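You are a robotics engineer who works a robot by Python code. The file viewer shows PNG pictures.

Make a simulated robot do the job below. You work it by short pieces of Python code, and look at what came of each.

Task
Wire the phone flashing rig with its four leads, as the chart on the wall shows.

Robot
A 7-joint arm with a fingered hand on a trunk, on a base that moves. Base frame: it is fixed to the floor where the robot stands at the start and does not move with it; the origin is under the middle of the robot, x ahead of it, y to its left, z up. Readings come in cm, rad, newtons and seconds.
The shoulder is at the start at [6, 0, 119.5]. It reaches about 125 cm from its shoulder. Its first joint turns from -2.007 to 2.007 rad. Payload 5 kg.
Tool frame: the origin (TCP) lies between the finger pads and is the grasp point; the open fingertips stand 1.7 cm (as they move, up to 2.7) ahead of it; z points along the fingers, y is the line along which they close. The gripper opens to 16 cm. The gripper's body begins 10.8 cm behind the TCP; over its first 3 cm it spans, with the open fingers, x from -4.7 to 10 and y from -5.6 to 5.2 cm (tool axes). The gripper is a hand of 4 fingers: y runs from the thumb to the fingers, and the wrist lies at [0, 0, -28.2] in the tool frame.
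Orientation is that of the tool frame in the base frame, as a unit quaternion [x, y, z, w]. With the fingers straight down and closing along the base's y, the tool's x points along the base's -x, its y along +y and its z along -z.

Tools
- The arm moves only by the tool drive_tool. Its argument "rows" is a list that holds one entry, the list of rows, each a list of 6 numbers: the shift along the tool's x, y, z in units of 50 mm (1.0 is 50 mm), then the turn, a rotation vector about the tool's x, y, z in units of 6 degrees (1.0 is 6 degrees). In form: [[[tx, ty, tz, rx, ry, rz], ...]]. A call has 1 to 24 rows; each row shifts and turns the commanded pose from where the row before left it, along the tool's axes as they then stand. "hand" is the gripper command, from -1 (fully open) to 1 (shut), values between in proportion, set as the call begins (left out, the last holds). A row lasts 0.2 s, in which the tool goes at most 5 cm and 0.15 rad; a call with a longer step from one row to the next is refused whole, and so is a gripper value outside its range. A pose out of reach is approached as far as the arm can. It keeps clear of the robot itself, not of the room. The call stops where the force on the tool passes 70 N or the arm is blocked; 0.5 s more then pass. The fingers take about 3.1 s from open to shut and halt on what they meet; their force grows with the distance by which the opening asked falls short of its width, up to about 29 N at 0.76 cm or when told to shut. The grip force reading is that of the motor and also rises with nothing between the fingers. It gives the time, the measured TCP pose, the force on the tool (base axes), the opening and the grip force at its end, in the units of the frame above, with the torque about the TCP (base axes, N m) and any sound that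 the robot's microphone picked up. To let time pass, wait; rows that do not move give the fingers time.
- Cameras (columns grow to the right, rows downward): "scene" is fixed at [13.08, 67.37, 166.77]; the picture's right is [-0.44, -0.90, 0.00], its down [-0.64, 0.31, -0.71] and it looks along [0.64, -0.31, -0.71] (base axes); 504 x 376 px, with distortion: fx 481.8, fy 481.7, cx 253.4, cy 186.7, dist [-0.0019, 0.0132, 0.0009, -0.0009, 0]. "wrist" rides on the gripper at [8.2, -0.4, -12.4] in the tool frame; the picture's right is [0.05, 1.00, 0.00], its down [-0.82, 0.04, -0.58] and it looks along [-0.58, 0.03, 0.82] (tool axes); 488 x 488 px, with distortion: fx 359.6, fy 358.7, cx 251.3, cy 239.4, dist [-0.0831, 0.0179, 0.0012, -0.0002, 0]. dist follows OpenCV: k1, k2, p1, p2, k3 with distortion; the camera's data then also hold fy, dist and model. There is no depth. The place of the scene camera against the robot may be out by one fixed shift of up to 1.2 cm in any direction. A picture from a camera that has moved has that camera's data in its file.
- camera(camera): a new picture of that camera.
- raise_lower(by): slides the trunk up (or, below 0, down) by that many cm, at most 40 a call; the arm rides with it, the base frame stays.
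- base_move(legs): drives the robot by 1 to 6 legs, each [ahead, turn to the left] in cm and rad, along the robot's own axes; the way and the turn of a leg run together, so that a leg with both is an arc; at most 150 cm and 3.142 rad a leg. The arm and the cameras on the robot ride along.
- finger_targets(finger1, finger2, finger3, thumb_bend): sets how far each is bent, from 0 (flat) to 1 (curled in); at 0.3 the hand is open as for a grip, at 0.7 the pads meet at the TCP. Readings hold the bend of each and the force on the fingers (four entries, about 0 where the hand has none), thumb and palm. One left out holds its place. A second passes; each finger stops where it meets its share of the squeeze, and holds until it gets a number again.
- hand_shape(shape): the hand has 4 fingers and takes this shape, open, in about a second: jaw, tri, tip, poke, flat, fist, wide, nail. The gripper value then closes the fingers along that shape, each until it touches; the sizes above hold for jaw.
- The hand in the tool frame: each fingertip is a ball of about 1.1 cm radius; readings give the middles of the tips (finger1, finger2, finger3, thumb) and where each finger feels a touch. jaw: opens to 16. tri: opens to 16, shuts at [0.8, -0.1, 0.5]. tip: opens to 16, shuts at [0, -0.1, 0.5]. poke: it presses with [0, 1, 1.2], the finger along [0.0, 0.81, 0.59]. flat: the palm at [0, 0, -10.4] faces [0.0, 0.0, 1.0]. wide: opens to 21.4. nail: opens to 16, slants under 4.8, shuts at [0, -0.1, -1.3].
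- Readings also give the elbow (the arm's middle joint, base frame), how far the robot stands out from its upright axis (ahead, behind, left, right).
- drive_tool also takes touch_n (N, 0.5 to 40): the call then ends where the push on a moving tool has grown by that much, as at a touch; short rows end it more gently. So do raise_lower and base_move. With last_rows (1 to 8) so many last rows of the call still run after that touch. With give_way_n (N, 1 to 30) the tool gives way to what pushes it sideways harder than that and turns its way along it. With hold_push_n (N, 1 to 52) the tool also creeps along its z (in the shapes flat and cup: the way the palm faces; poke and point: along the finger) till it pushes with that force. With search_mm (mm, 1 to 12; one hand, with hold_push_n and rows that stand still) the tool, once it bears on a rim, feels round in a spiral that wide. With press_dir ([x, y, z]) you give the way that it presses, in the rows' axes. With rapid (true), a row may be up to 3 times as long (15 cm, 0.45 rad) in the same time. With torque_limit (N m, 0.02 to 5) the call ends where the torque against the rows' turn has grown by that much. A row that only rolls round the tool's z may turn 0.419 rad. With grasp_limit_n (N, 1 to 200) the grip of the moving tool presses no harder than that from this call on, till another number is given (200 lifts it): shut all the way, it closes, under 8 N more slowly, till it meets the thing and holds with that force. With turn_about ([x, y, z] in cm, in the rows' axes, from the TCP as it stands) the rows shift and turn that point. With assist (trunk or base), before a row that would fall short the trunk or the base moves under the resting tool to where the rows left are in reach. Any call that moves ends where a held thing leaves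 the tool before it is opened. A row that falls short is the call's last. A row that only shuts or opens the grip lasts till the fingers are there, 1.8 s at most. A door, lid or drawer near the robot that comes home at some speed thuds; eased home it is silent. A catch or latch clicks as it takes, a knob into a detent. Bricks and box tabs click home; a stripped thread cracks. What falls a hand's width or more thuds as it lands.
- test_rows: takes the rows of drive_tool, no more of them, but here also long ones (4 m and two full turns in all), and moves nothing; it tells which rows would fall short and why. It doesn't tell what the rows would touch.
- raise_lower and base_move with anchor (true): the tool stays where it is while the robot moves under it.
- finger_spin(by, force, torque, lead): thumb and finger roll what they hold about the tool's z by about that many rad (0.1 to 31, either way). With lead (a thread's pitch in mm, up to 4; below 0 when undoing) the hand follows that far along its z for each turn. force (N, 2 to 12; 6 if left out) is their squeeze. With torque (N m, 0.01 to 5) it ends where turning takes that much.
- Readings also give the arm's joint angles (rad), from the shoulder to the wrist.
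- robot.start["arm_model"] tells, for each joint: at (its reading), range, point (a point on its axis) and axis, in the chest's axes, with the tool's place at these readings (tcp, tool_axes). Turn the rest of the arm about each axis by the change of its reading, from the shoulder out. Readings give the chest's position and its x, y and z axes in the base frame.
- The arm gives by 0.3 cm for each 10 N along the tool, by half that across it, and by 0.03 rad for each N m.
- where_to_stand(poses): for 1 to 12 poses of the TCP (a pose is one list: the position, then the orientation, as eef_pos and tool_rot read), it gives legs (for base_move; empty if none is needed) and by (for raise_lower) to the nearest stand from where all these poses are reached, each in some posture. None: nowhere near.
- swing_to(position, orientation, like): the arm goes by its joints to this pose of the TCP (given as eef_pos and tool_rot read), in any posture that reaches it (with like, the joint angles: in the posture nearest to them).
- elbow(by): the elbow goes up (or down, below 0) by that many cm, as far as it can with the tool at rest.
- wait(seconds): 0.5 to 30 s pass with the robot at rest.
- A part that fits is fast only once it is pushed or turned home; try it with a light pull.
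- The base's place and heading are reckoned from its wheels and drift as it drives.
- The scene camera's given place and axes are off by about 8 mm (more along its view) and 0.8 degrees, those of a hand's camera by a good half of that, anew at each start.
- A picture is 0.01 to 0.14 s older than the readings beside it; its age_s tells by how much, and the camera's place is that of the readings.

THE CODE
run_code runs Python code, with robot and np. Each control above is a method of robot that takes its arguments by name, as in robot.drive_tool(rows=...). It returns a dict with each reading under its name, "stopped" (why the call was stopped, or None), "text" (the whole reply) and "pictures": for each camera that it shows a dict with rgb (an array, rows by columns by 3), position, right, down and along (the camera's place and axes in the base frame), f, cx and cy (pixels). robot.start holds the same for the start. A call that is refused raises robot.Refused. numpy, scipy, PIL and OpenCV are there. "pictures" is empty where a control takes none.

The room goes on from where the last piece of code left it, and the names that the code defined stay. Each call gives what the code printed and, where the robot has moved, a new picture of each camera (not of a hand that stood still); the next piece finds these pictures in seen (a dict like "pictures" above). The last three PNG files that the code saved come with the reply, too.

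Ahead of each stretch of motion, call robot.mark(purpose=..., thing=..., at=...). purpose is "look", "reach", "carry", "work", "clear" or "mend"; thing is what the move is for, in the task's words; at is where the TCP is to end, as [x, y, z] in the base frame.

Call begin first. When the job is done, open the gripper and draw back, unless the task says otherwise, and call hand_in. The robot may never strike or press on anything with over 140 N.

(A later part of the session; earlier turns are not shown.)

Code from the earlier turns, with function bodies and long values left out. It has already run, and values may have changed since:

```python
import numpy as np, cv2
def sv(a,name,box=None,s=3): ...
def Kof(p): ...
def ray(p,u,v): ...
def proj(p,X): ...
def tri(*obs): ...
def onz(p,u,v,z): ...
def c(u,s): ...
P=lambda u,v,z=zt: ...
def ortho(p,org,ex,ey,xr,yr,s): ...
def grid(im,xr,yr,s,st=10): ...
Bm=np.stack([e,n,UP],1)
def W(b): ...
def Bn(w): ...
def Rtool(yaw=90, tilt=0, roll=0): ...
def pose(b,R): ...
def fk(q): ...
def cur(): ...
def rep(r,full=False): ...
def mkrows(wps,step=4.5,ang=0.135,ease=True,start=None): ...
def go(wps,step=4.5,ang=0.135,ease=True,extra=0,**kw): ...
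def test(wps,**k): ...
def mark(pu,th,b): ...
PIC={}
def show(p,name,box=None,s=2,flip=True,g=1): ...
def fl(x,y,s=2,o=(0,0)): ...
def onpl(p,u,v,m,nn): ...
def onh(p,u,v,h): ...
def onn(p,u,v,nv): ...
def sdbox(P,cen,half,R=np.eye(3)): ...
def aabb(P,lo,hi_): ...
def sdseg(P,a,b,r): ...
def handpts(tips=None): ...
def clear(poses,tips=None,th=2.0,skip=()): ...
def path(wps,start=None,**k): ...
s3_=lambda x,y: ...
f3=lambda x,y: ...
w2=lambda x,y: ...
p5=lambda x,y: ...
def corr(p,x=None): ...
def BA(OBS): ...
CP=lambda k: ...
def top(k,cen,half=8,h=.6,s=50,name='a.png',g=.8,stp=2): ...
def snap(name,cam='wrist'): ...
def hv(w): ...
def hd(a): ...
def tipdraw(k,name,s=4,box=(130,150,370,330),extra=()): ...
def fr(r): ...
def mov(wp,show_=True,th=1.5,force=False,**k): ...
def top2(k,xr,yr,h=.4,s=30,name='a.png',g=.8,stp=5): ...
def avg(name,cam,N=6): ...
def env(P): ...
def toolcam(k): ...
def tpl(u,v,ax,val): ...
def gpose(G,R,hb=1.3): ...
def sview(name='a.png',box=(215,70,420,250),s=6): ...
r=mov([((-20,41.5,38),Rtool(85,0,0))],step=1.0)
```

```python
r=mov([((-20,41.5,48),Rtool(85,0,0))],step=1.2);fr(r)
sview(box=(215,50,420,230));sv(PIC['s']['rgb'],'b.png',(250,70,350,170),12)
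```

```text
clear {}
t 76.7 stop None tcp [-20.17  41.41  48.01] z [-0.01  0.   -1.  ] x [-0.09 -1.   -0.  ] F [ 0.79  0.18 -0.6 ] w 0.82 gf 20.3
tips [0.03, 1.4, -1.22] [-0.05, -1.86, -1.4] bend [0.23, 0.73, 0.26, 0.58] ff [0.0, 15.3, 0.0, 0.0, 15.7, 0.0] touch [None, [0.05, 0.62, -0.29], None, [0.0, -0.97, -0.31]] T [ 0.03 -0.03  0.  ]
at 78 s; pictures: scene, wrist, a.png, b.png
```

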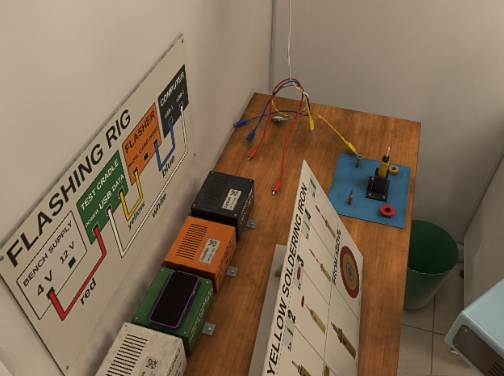

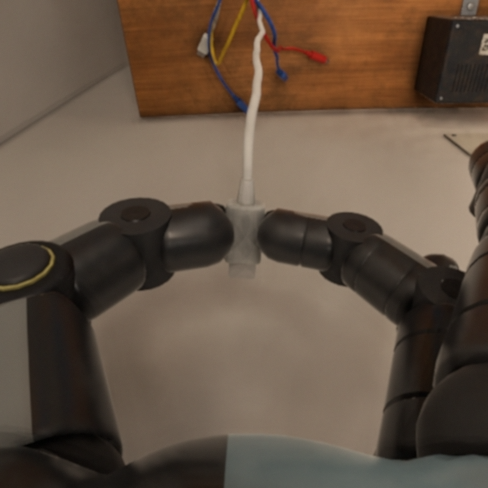

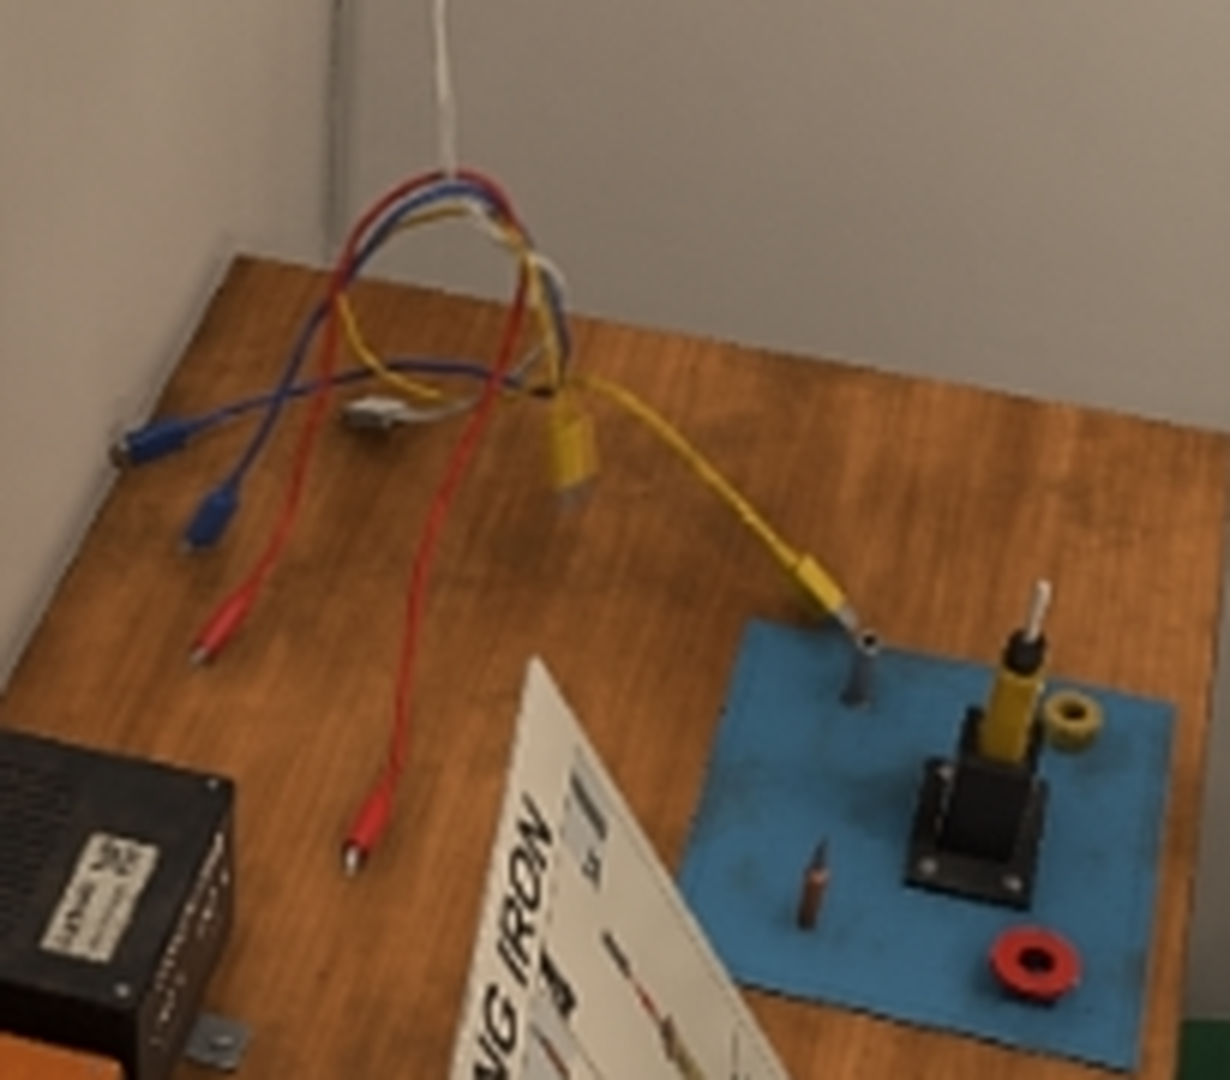

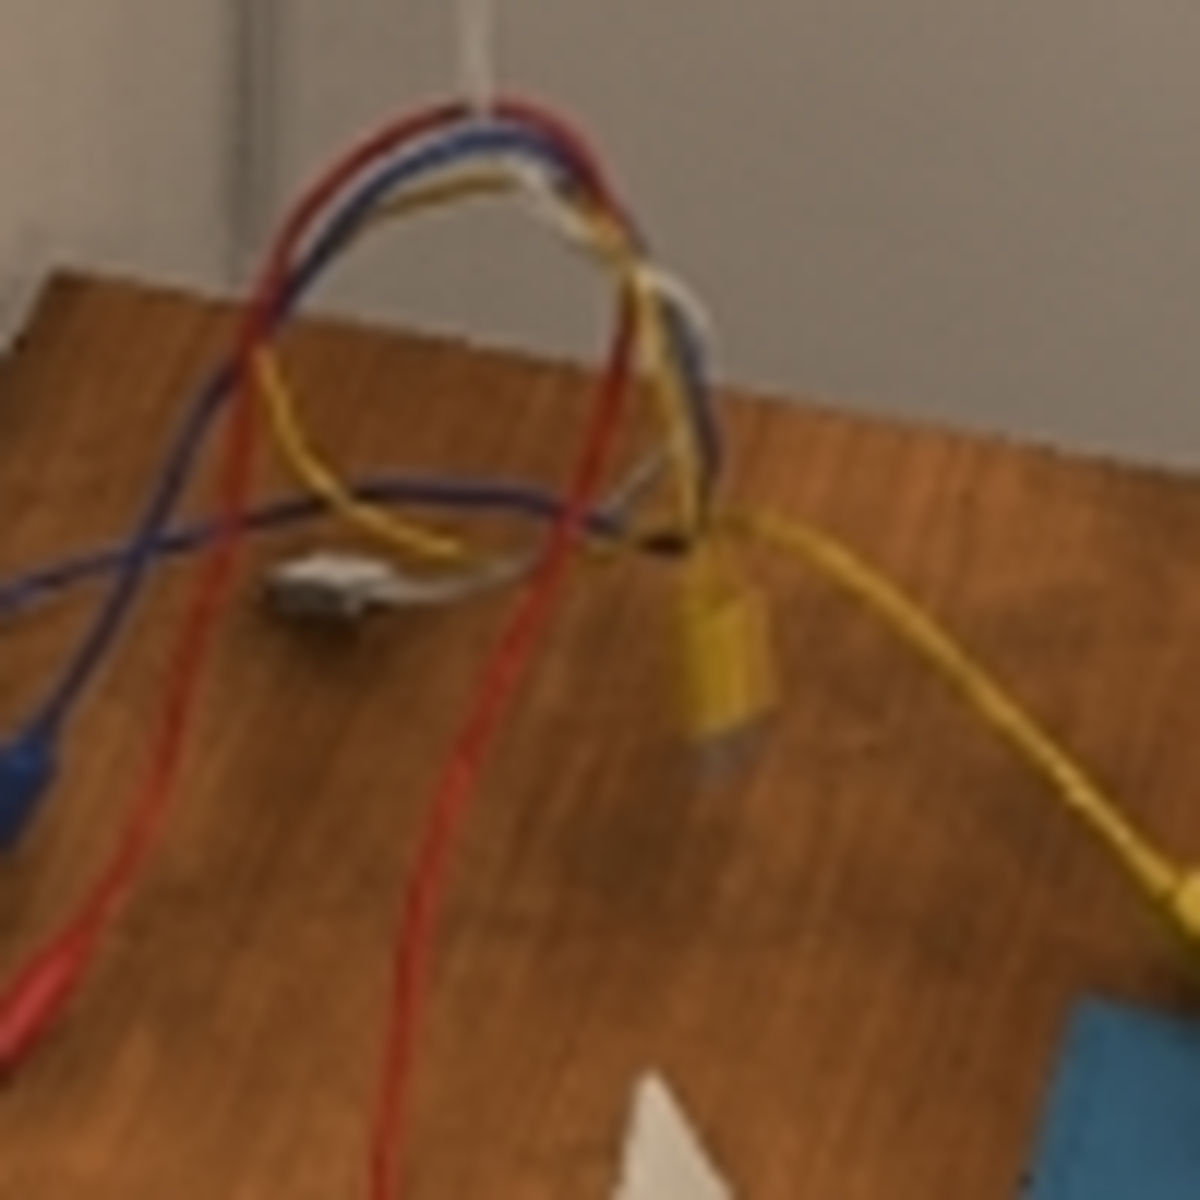

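```python
avg('W5','wrist',5)
a=np.hstack([PIC[k]['rgb'][::-1,::-1][195:315,195:285] for k in('W4','W5')]);sv((255*(a/255.)**.7).astype(np.uint8),'a.png',s=9)
```

```text
at 79 s; pictures: a.png
```

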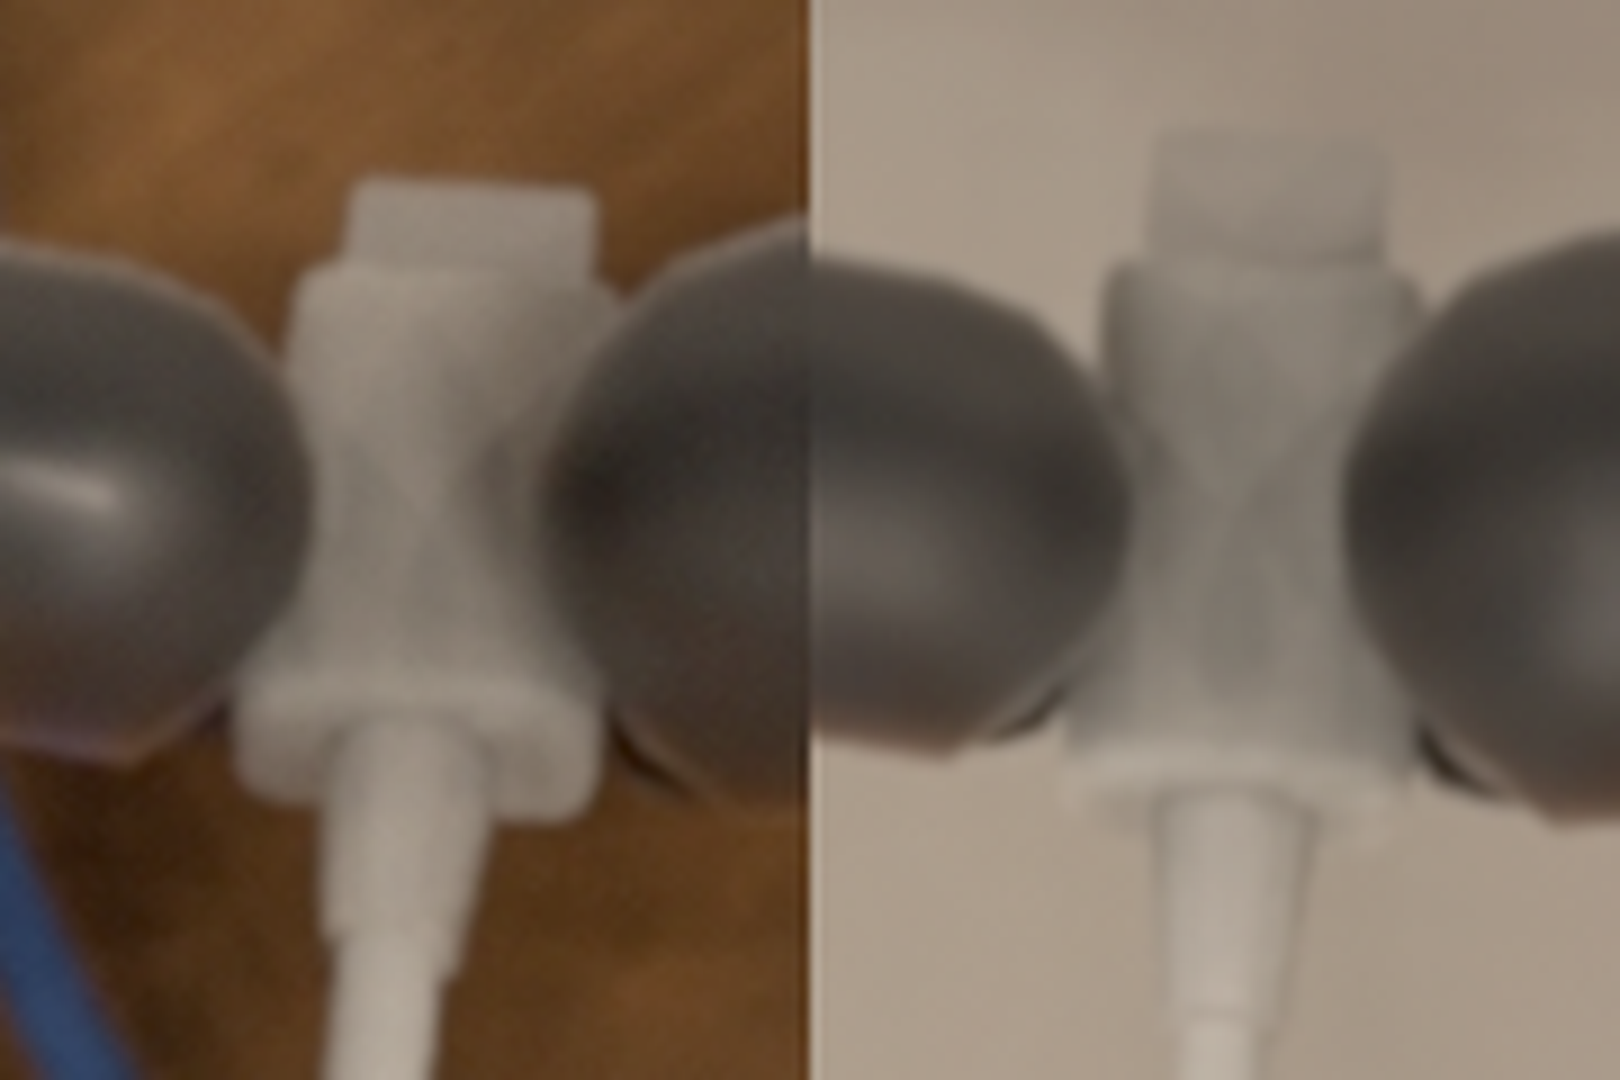

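```python
mark('carry','white lead',(-81,32,3))
r=mov([((-30,39.5,48),Rtool(88,0,0)),((-41,37,45),Rtool(92,0,0))],step=1.5);fr(r)
sview(box=(205,70,410,250))
```

```text
clear {}
t 82.6 stop None tcp [-41.04  37.06  44.92] z [ 0. -0. -1.] x [ 0.03 -1.    0.  ] F [-0.36 -0.06 -0.8 ] w 0.82 gf 19.6
tips [0.03, 1.4, -1.22] [-0.05, -1.86, -1.4] bend [0.23, 0.73, 0.26, 0.58] ff [0.1, 15.3, 0.1, 0.0, 15.6, 0.0] touch [None, [0.05, 0.64, -0.32], None, [0.12, -1.0, -0.34]] T [-0.02  0.01  0.03]
at 84 s; pictures: scene, wrist, a.png
```

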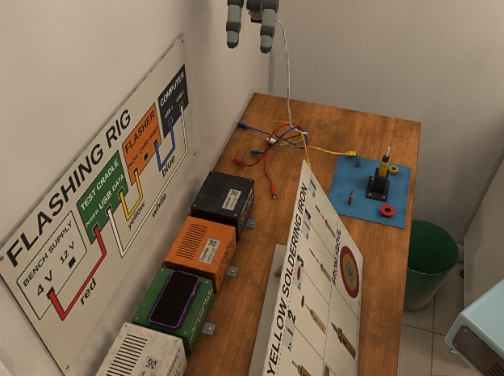

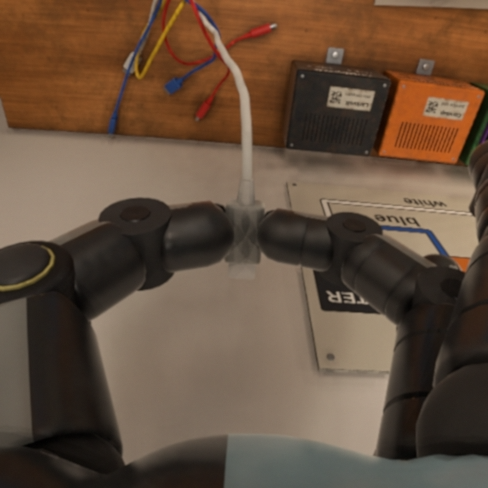

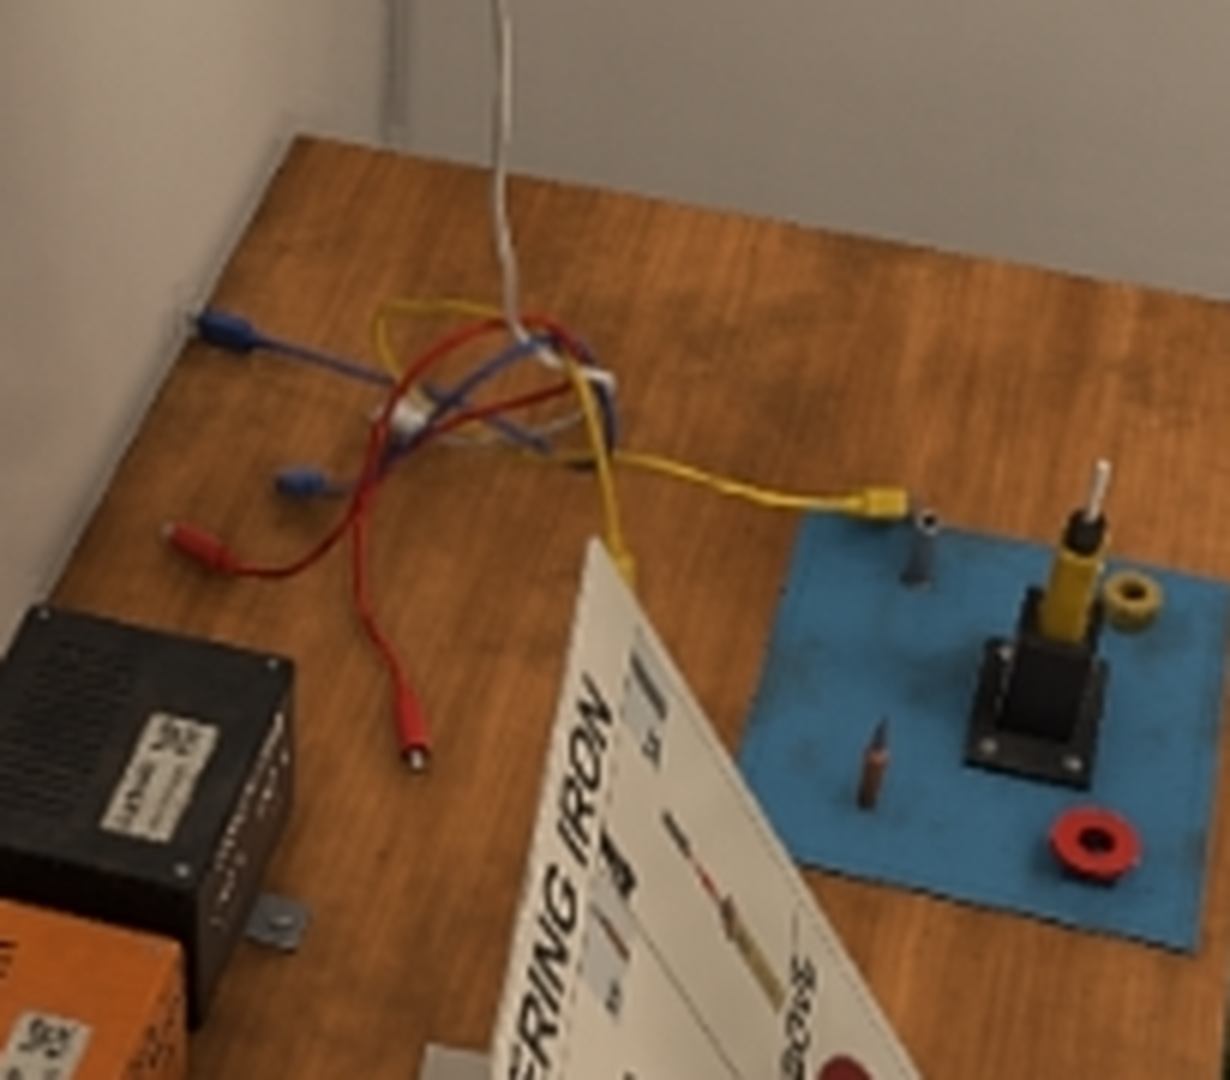

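```python
r=mov([((-54,36.5,46),Rtool(92,0,0))],step=1.5);fr(r)
sview(box=(205,70,410,250))
```

```text
clear {}
t 89.8 stop None tcp [-53.69  36.52  46.09] z [-0. -0. -1.] x [ 0.04 -1.    0.  ] F [ 0.98 -0.18 -0.2 ] w 0.81 gf 20.4
tips [0.03, 1.4, -1.22] [-0.05, -1.86, -1.4] bend [0.23, 0.73, 0.26, 0.58] ff [0.1, 15.4, 0.0, 0.0, 15.7, 0.1] touch [None, [0.03, 0.67, -0.32], None, [-0.04, -1.01, -0.28]] T [ 0.03 -0.    0.02]
at 91 s; pictures: scene, wrist, a.png
```

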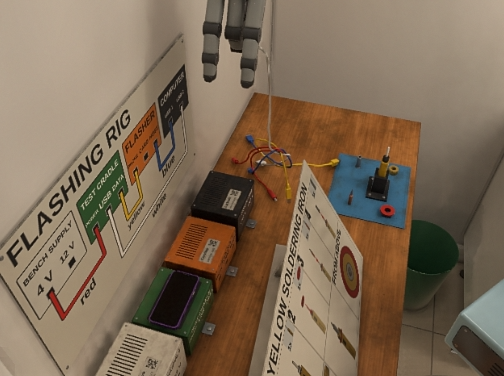

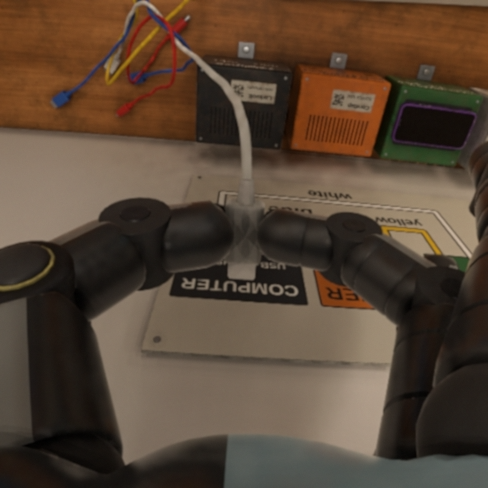

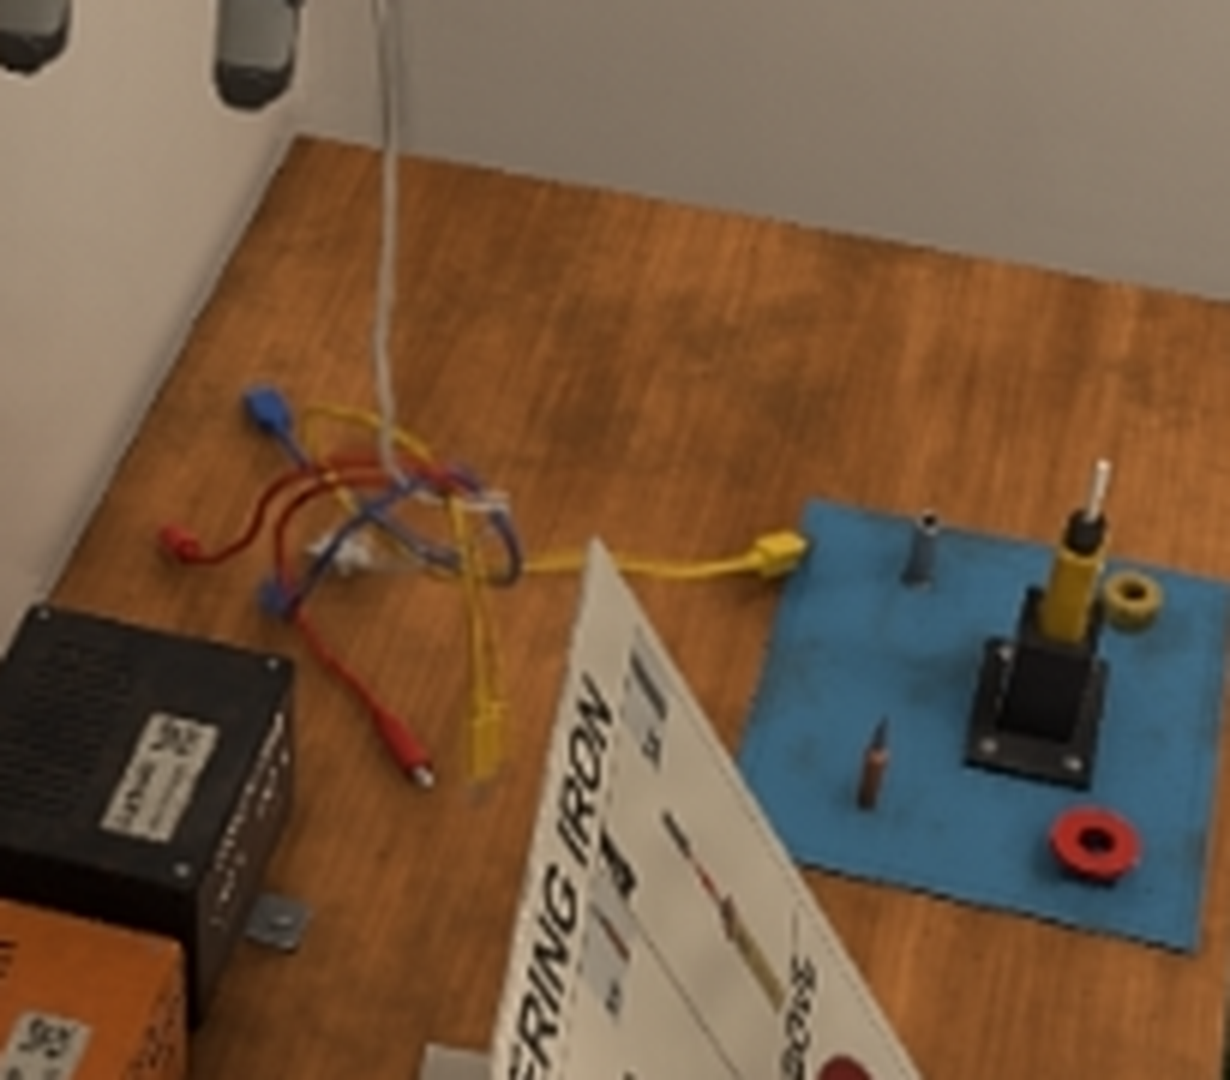

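```python
wp=[((-64,36,35),Rtool(93,0,0)),((-72,35.5,20),Rtool(95,-4,0)),((-75,33.5,11),Rtool(96,-8,2)),((-76,31.8,6),Rtool(96,-2,3)),((-76,31.5,2.6),Rtool(96,5,3))]
r=mov(wp,step=2.8);fr(r)
sview(box=(205,100,410,280));snap('W6');show(PIC['W6'],'b.png',s=3,g=.7)
```

```text
clear {'board': (1.04, 'cam', 50), 'cradle': (1.18, 'f3', 51), 'table': (1.43, 'f1', 60)}
t 96.0 stop None tcp [-75.91  31.42   2.49] z [-0.06  0.08 -0.99] x [ 0.1  -0.99 -0.09] F [ 0.19 -0.64  0.4 ] w 0.76 gf 20.2
tips [-0.01, 1.28, -1.25] [-0.05, -1.86, -1.4] bend [0.23, 0.73, 0.26, 0.58] ff [0.1, 15.5, 0.1, 0.1, 15.8, 0.0] touch [None, [0.01, 0.58, -0.24], None, [0.09, -1.0, -0.26]] T [-0.02 -0.02  0.05]
at 96 s; pictures: scene, wrist, a.png, b.png
```

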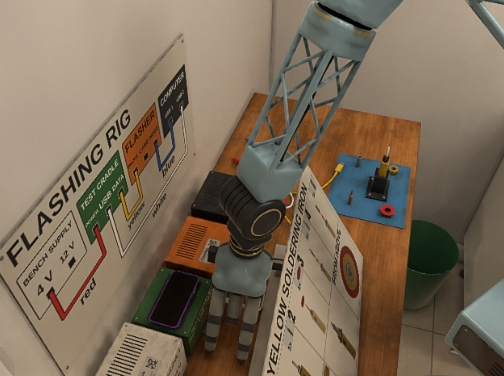

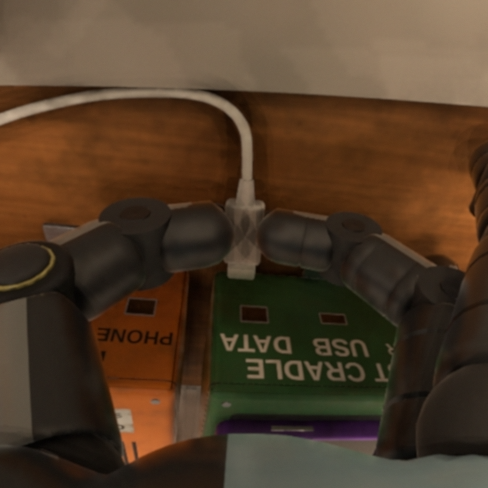

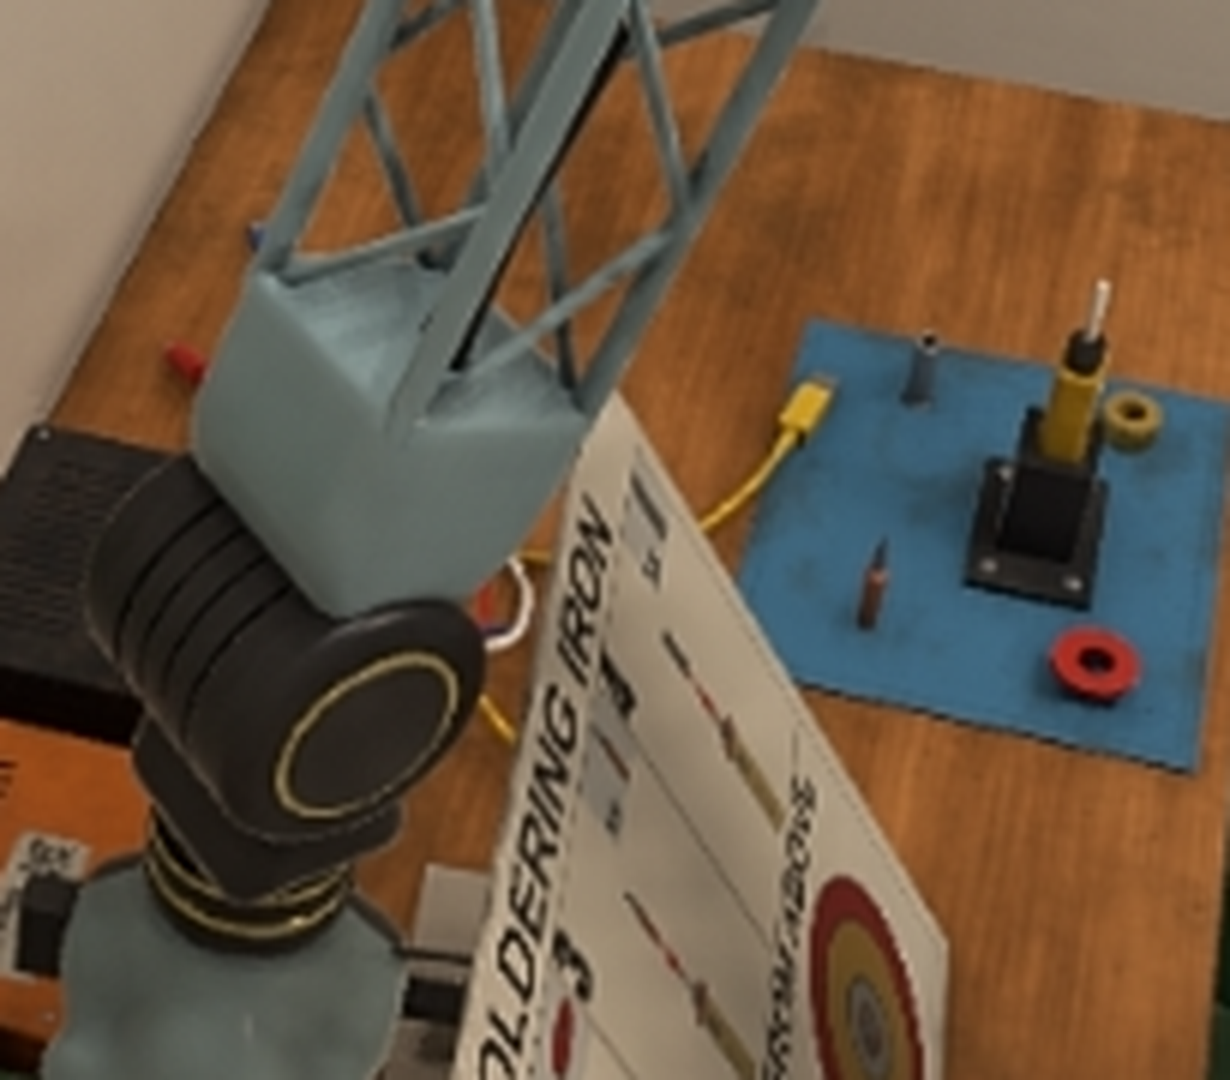

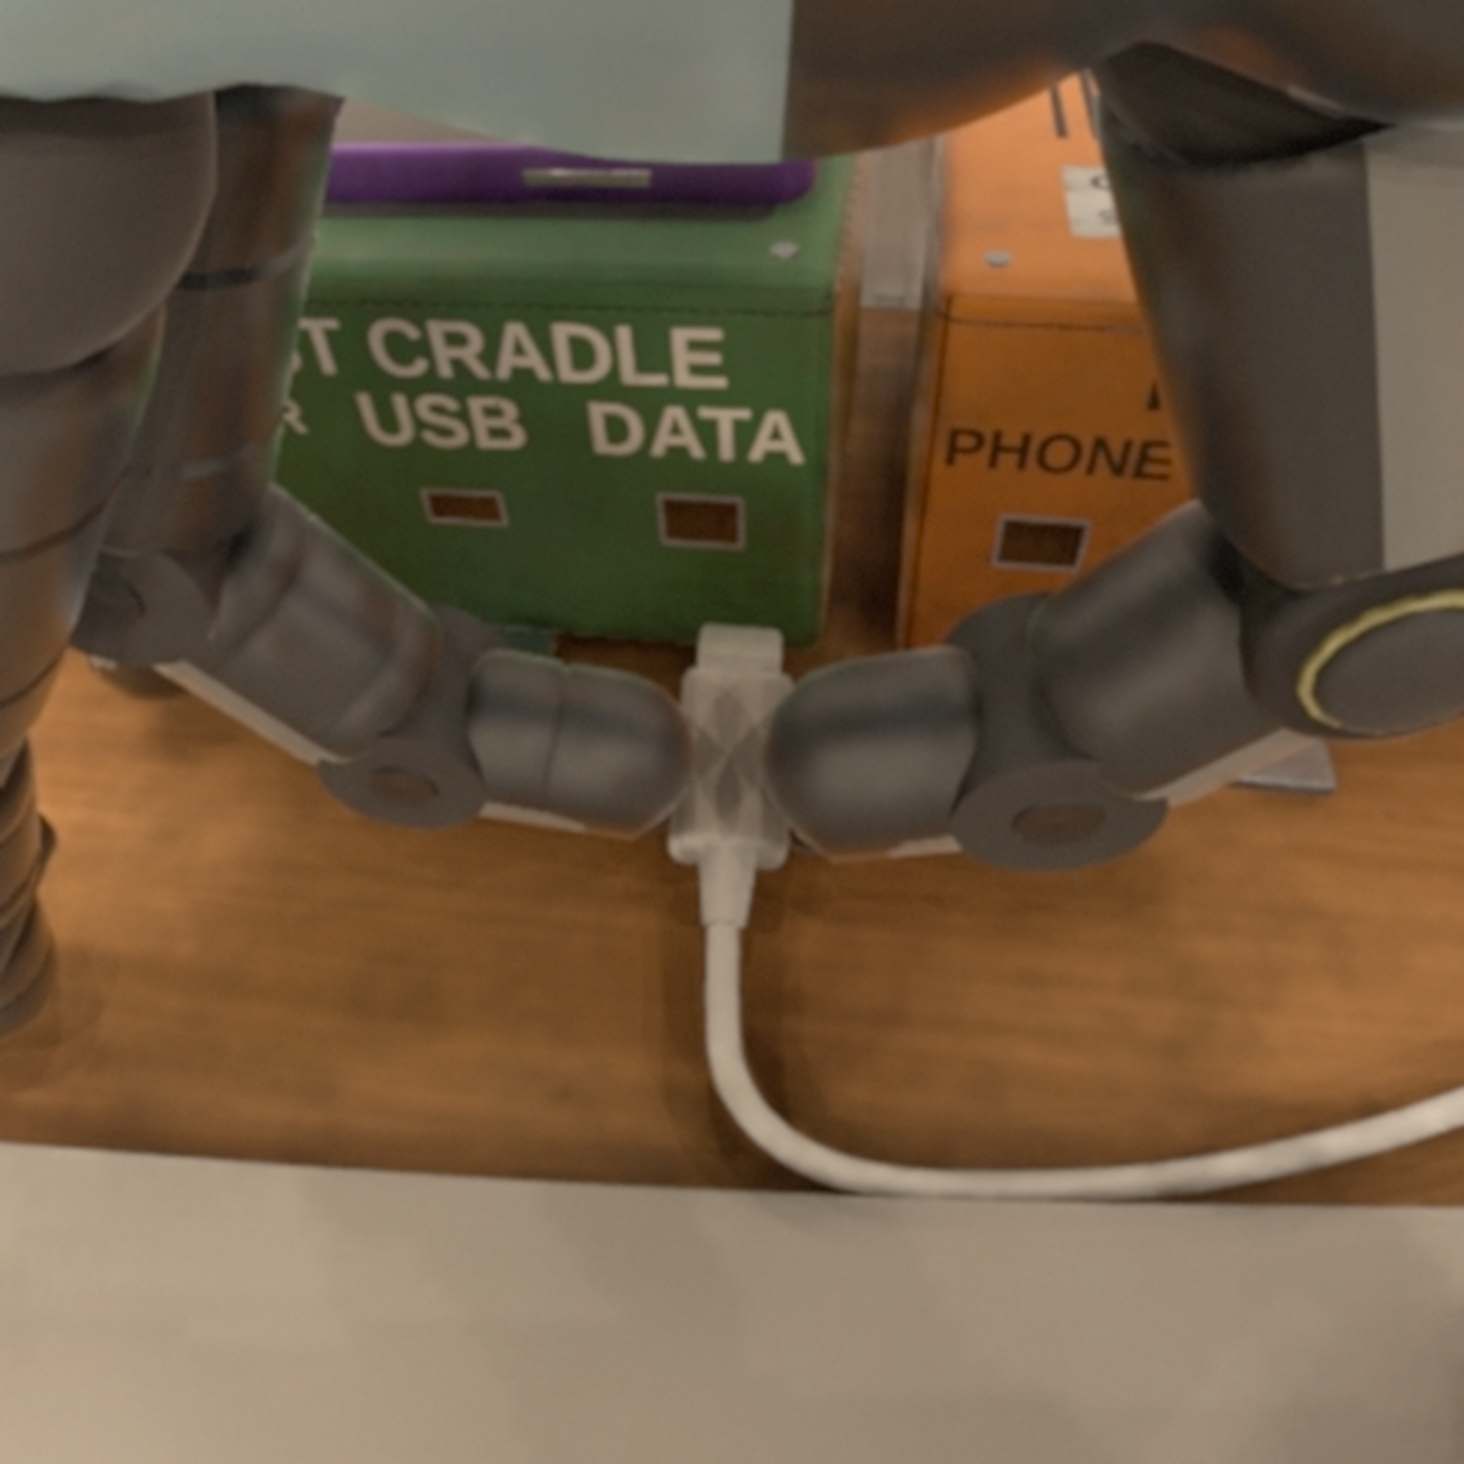

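```python
mark('mend','white lead',(-75,31.4,0))
r=go([((-75,31.4,1.0),Rtool(96,6,5))],step=.8,ease=False,touch_n=4);fr(r)
r=rep(robot.drive_tool(rows=[[[0.]*6]],hand=hv(2.5)));fr(r)
avg('W7','wrist',4);tipdraw('W7','a.png',s=5);top('W7',(-75,32.5),half=4,h=.8,s=110,name='c.png',stp=1)
```

```text
t 97.1 stop None tcp [-75.09  31.42   1.  ] z [-0.09  0.1  -0.99] x [ 0.09 -0.99 -0.11] F [-0.06  0.36  0.5 ] w 0.76 gf 19.5
tips [-0.01, 1.28, -1.25] [-0.05, -1.86, -1.4] bend [0.23, 0.73, 0.26, 0.58] ff [0.0, 15.8, 0.1, 0.1, 15.6, 0.0] touch [None, [-0.05, 0.62, -0.21], None, [-0.06, -0.96, -0.25]] T [-0.04  0.02 -0.02]
t 98.7 stop None tcp [-75.19  31.44   1.02] z [-0.09  0.1  -0.99] x [ 0.09 -0.99 -0.11] F [0.27 1.48 0.5 ] w 2.47 gf 0.0
tips [0.0, 2.28, -1.21] [-0.01, -2.57, -1.38] bend [0.02, 0.7, 0.03, 0.54] ff [0.0, 0.1, 0.0, 0.0, 0.0, 0.0] touch None T [-0.03  0.    0.03]
at 99 s; pictures: scene, wrist, a.png, c.png
```

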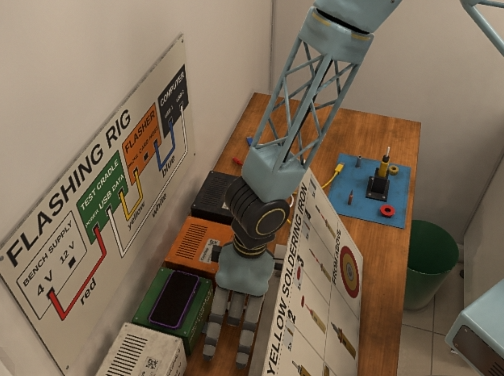

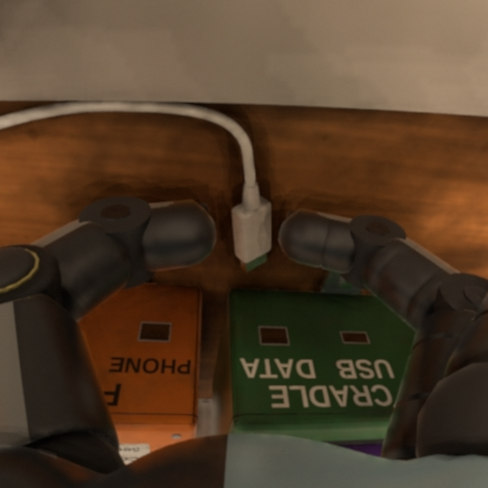

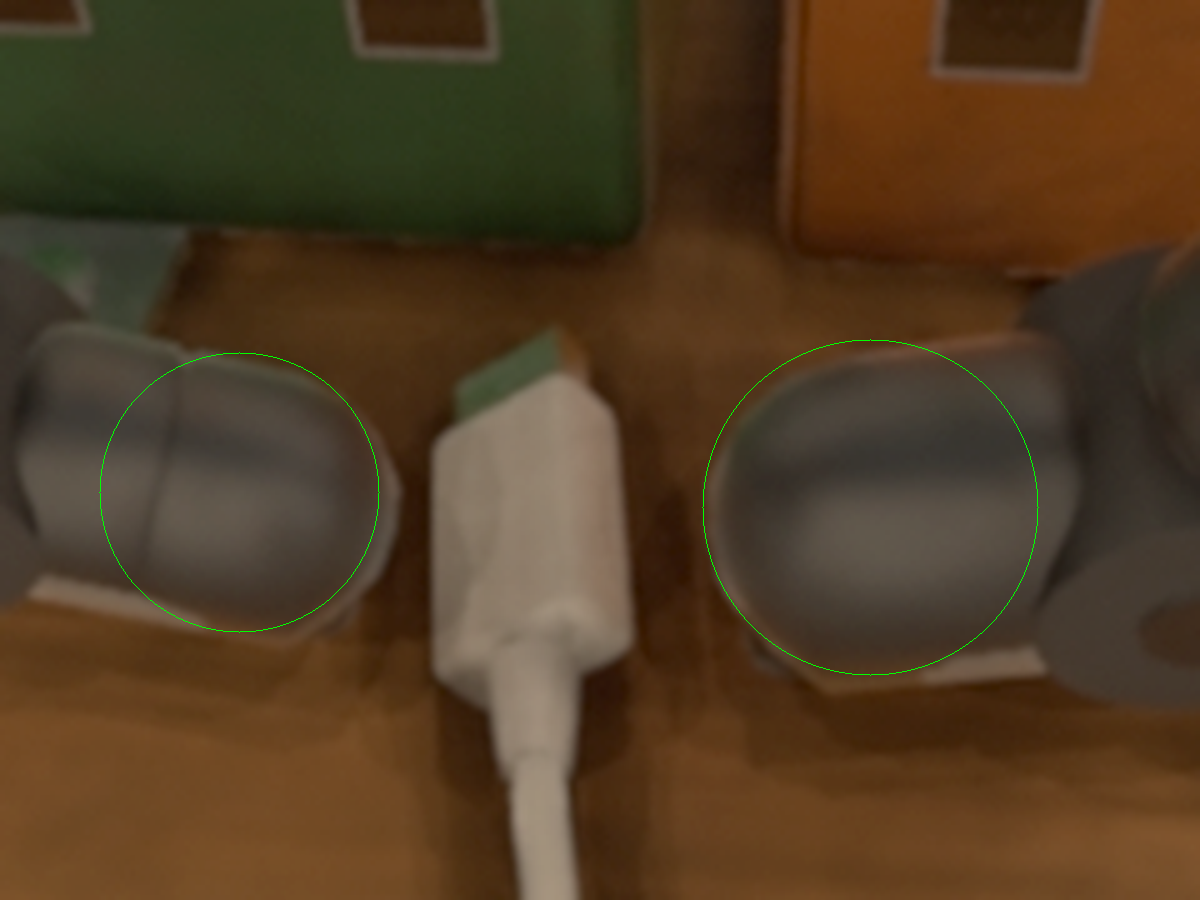

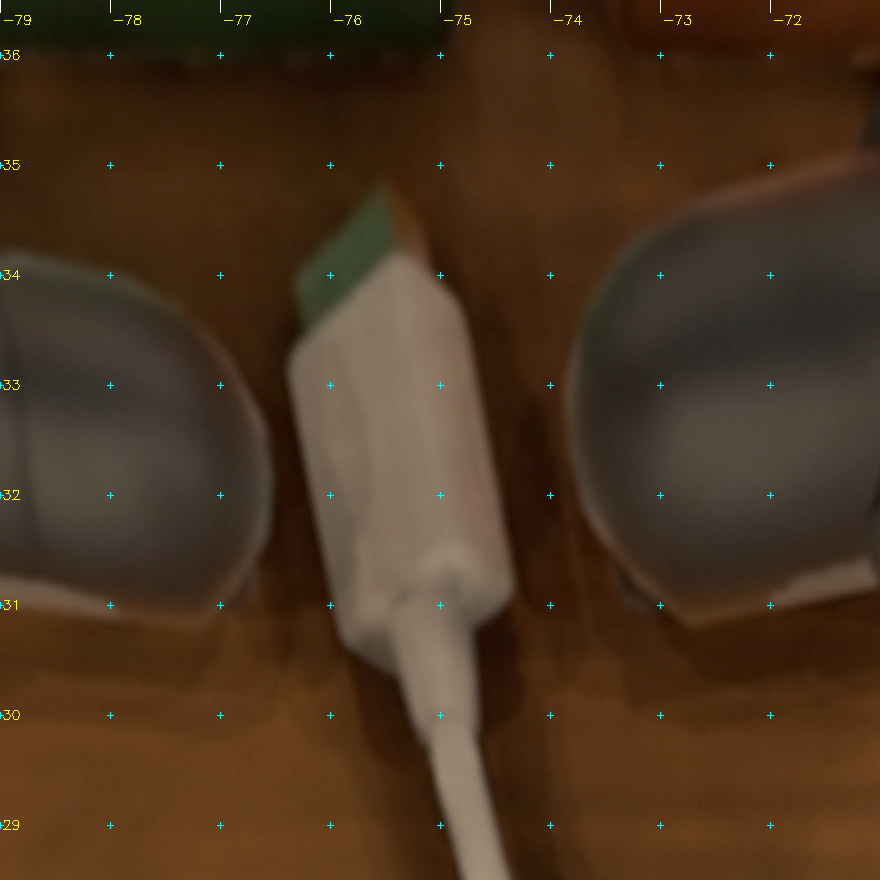

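```python
p,R=cur();Rb=Bm.T@R;off=Rb@np.array([0,2.28,-1.21]);print(p+off)
r=go([(np.array([-75.8,31.7,2.25])-off,R),(np.array([-74.8,31.9,1.8])-off,R)],step=.5,ease=False,touch_n=3);fr(r)
snap('W8');tipdraw('W8','a.png',s=5)
r=go([(np.array([-74.9,31.9,2.6])-off,R),(np.array([-76.9,31.4,2.7])-off,R)],step=.7,ease=False);fr(r)
avg('W9','wrist',3);tipdraw('W9','b.png',s=5);top('W9',(-75,32.5),half=4,h=.8,s=110,name='c.png',stp=1)
```

```text
[-77.34  31.09   2.4 ]
t 100.5 stop stopped in row 6: the force on the tool changed by as much as was asked; the commanded pose now lies on the row's line, as far along as the tool got tcp [-73.19  32.06   0.68] z [-0.09  0.1  -0.99] x [ 0.09 -0.99 -0.11] F [-0.41  0.44  1.8 ] w 2.53 gf 0.0
tips [0.0, 2.28, -1.21] [-0.01, -2.57, -1.38] bend [0.02, 0.69, 0.02, 0.54] ff [0.0, 1.9, 0.0, 0.0, 0.0, 0.0] touch [None, [0.66, 1.67, -0.25], None, None] T [ 0.    0.03 -0.02]
t 101.9 stop None tcp [-74.78  31.85   1.39] z [-0.09  0.1  -0.99] x [ 0.09 -0.99 -0.11] F [ 0.14 -0.01 -0.1 ] w 2.52 gf 0.0
tips [0.0, 2.28, -1.21] [-0.01, -2.57, -1.38] bend [0.02, 0.69, 0.02, 0.54] ff [0.0, 0.0, 0.0, 0.0, 0.0, 0.0] touch None T [-0.01  0.03  0.04]
at 102 s; pictures: scene, wrist, a.png, b.png, c.png
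```

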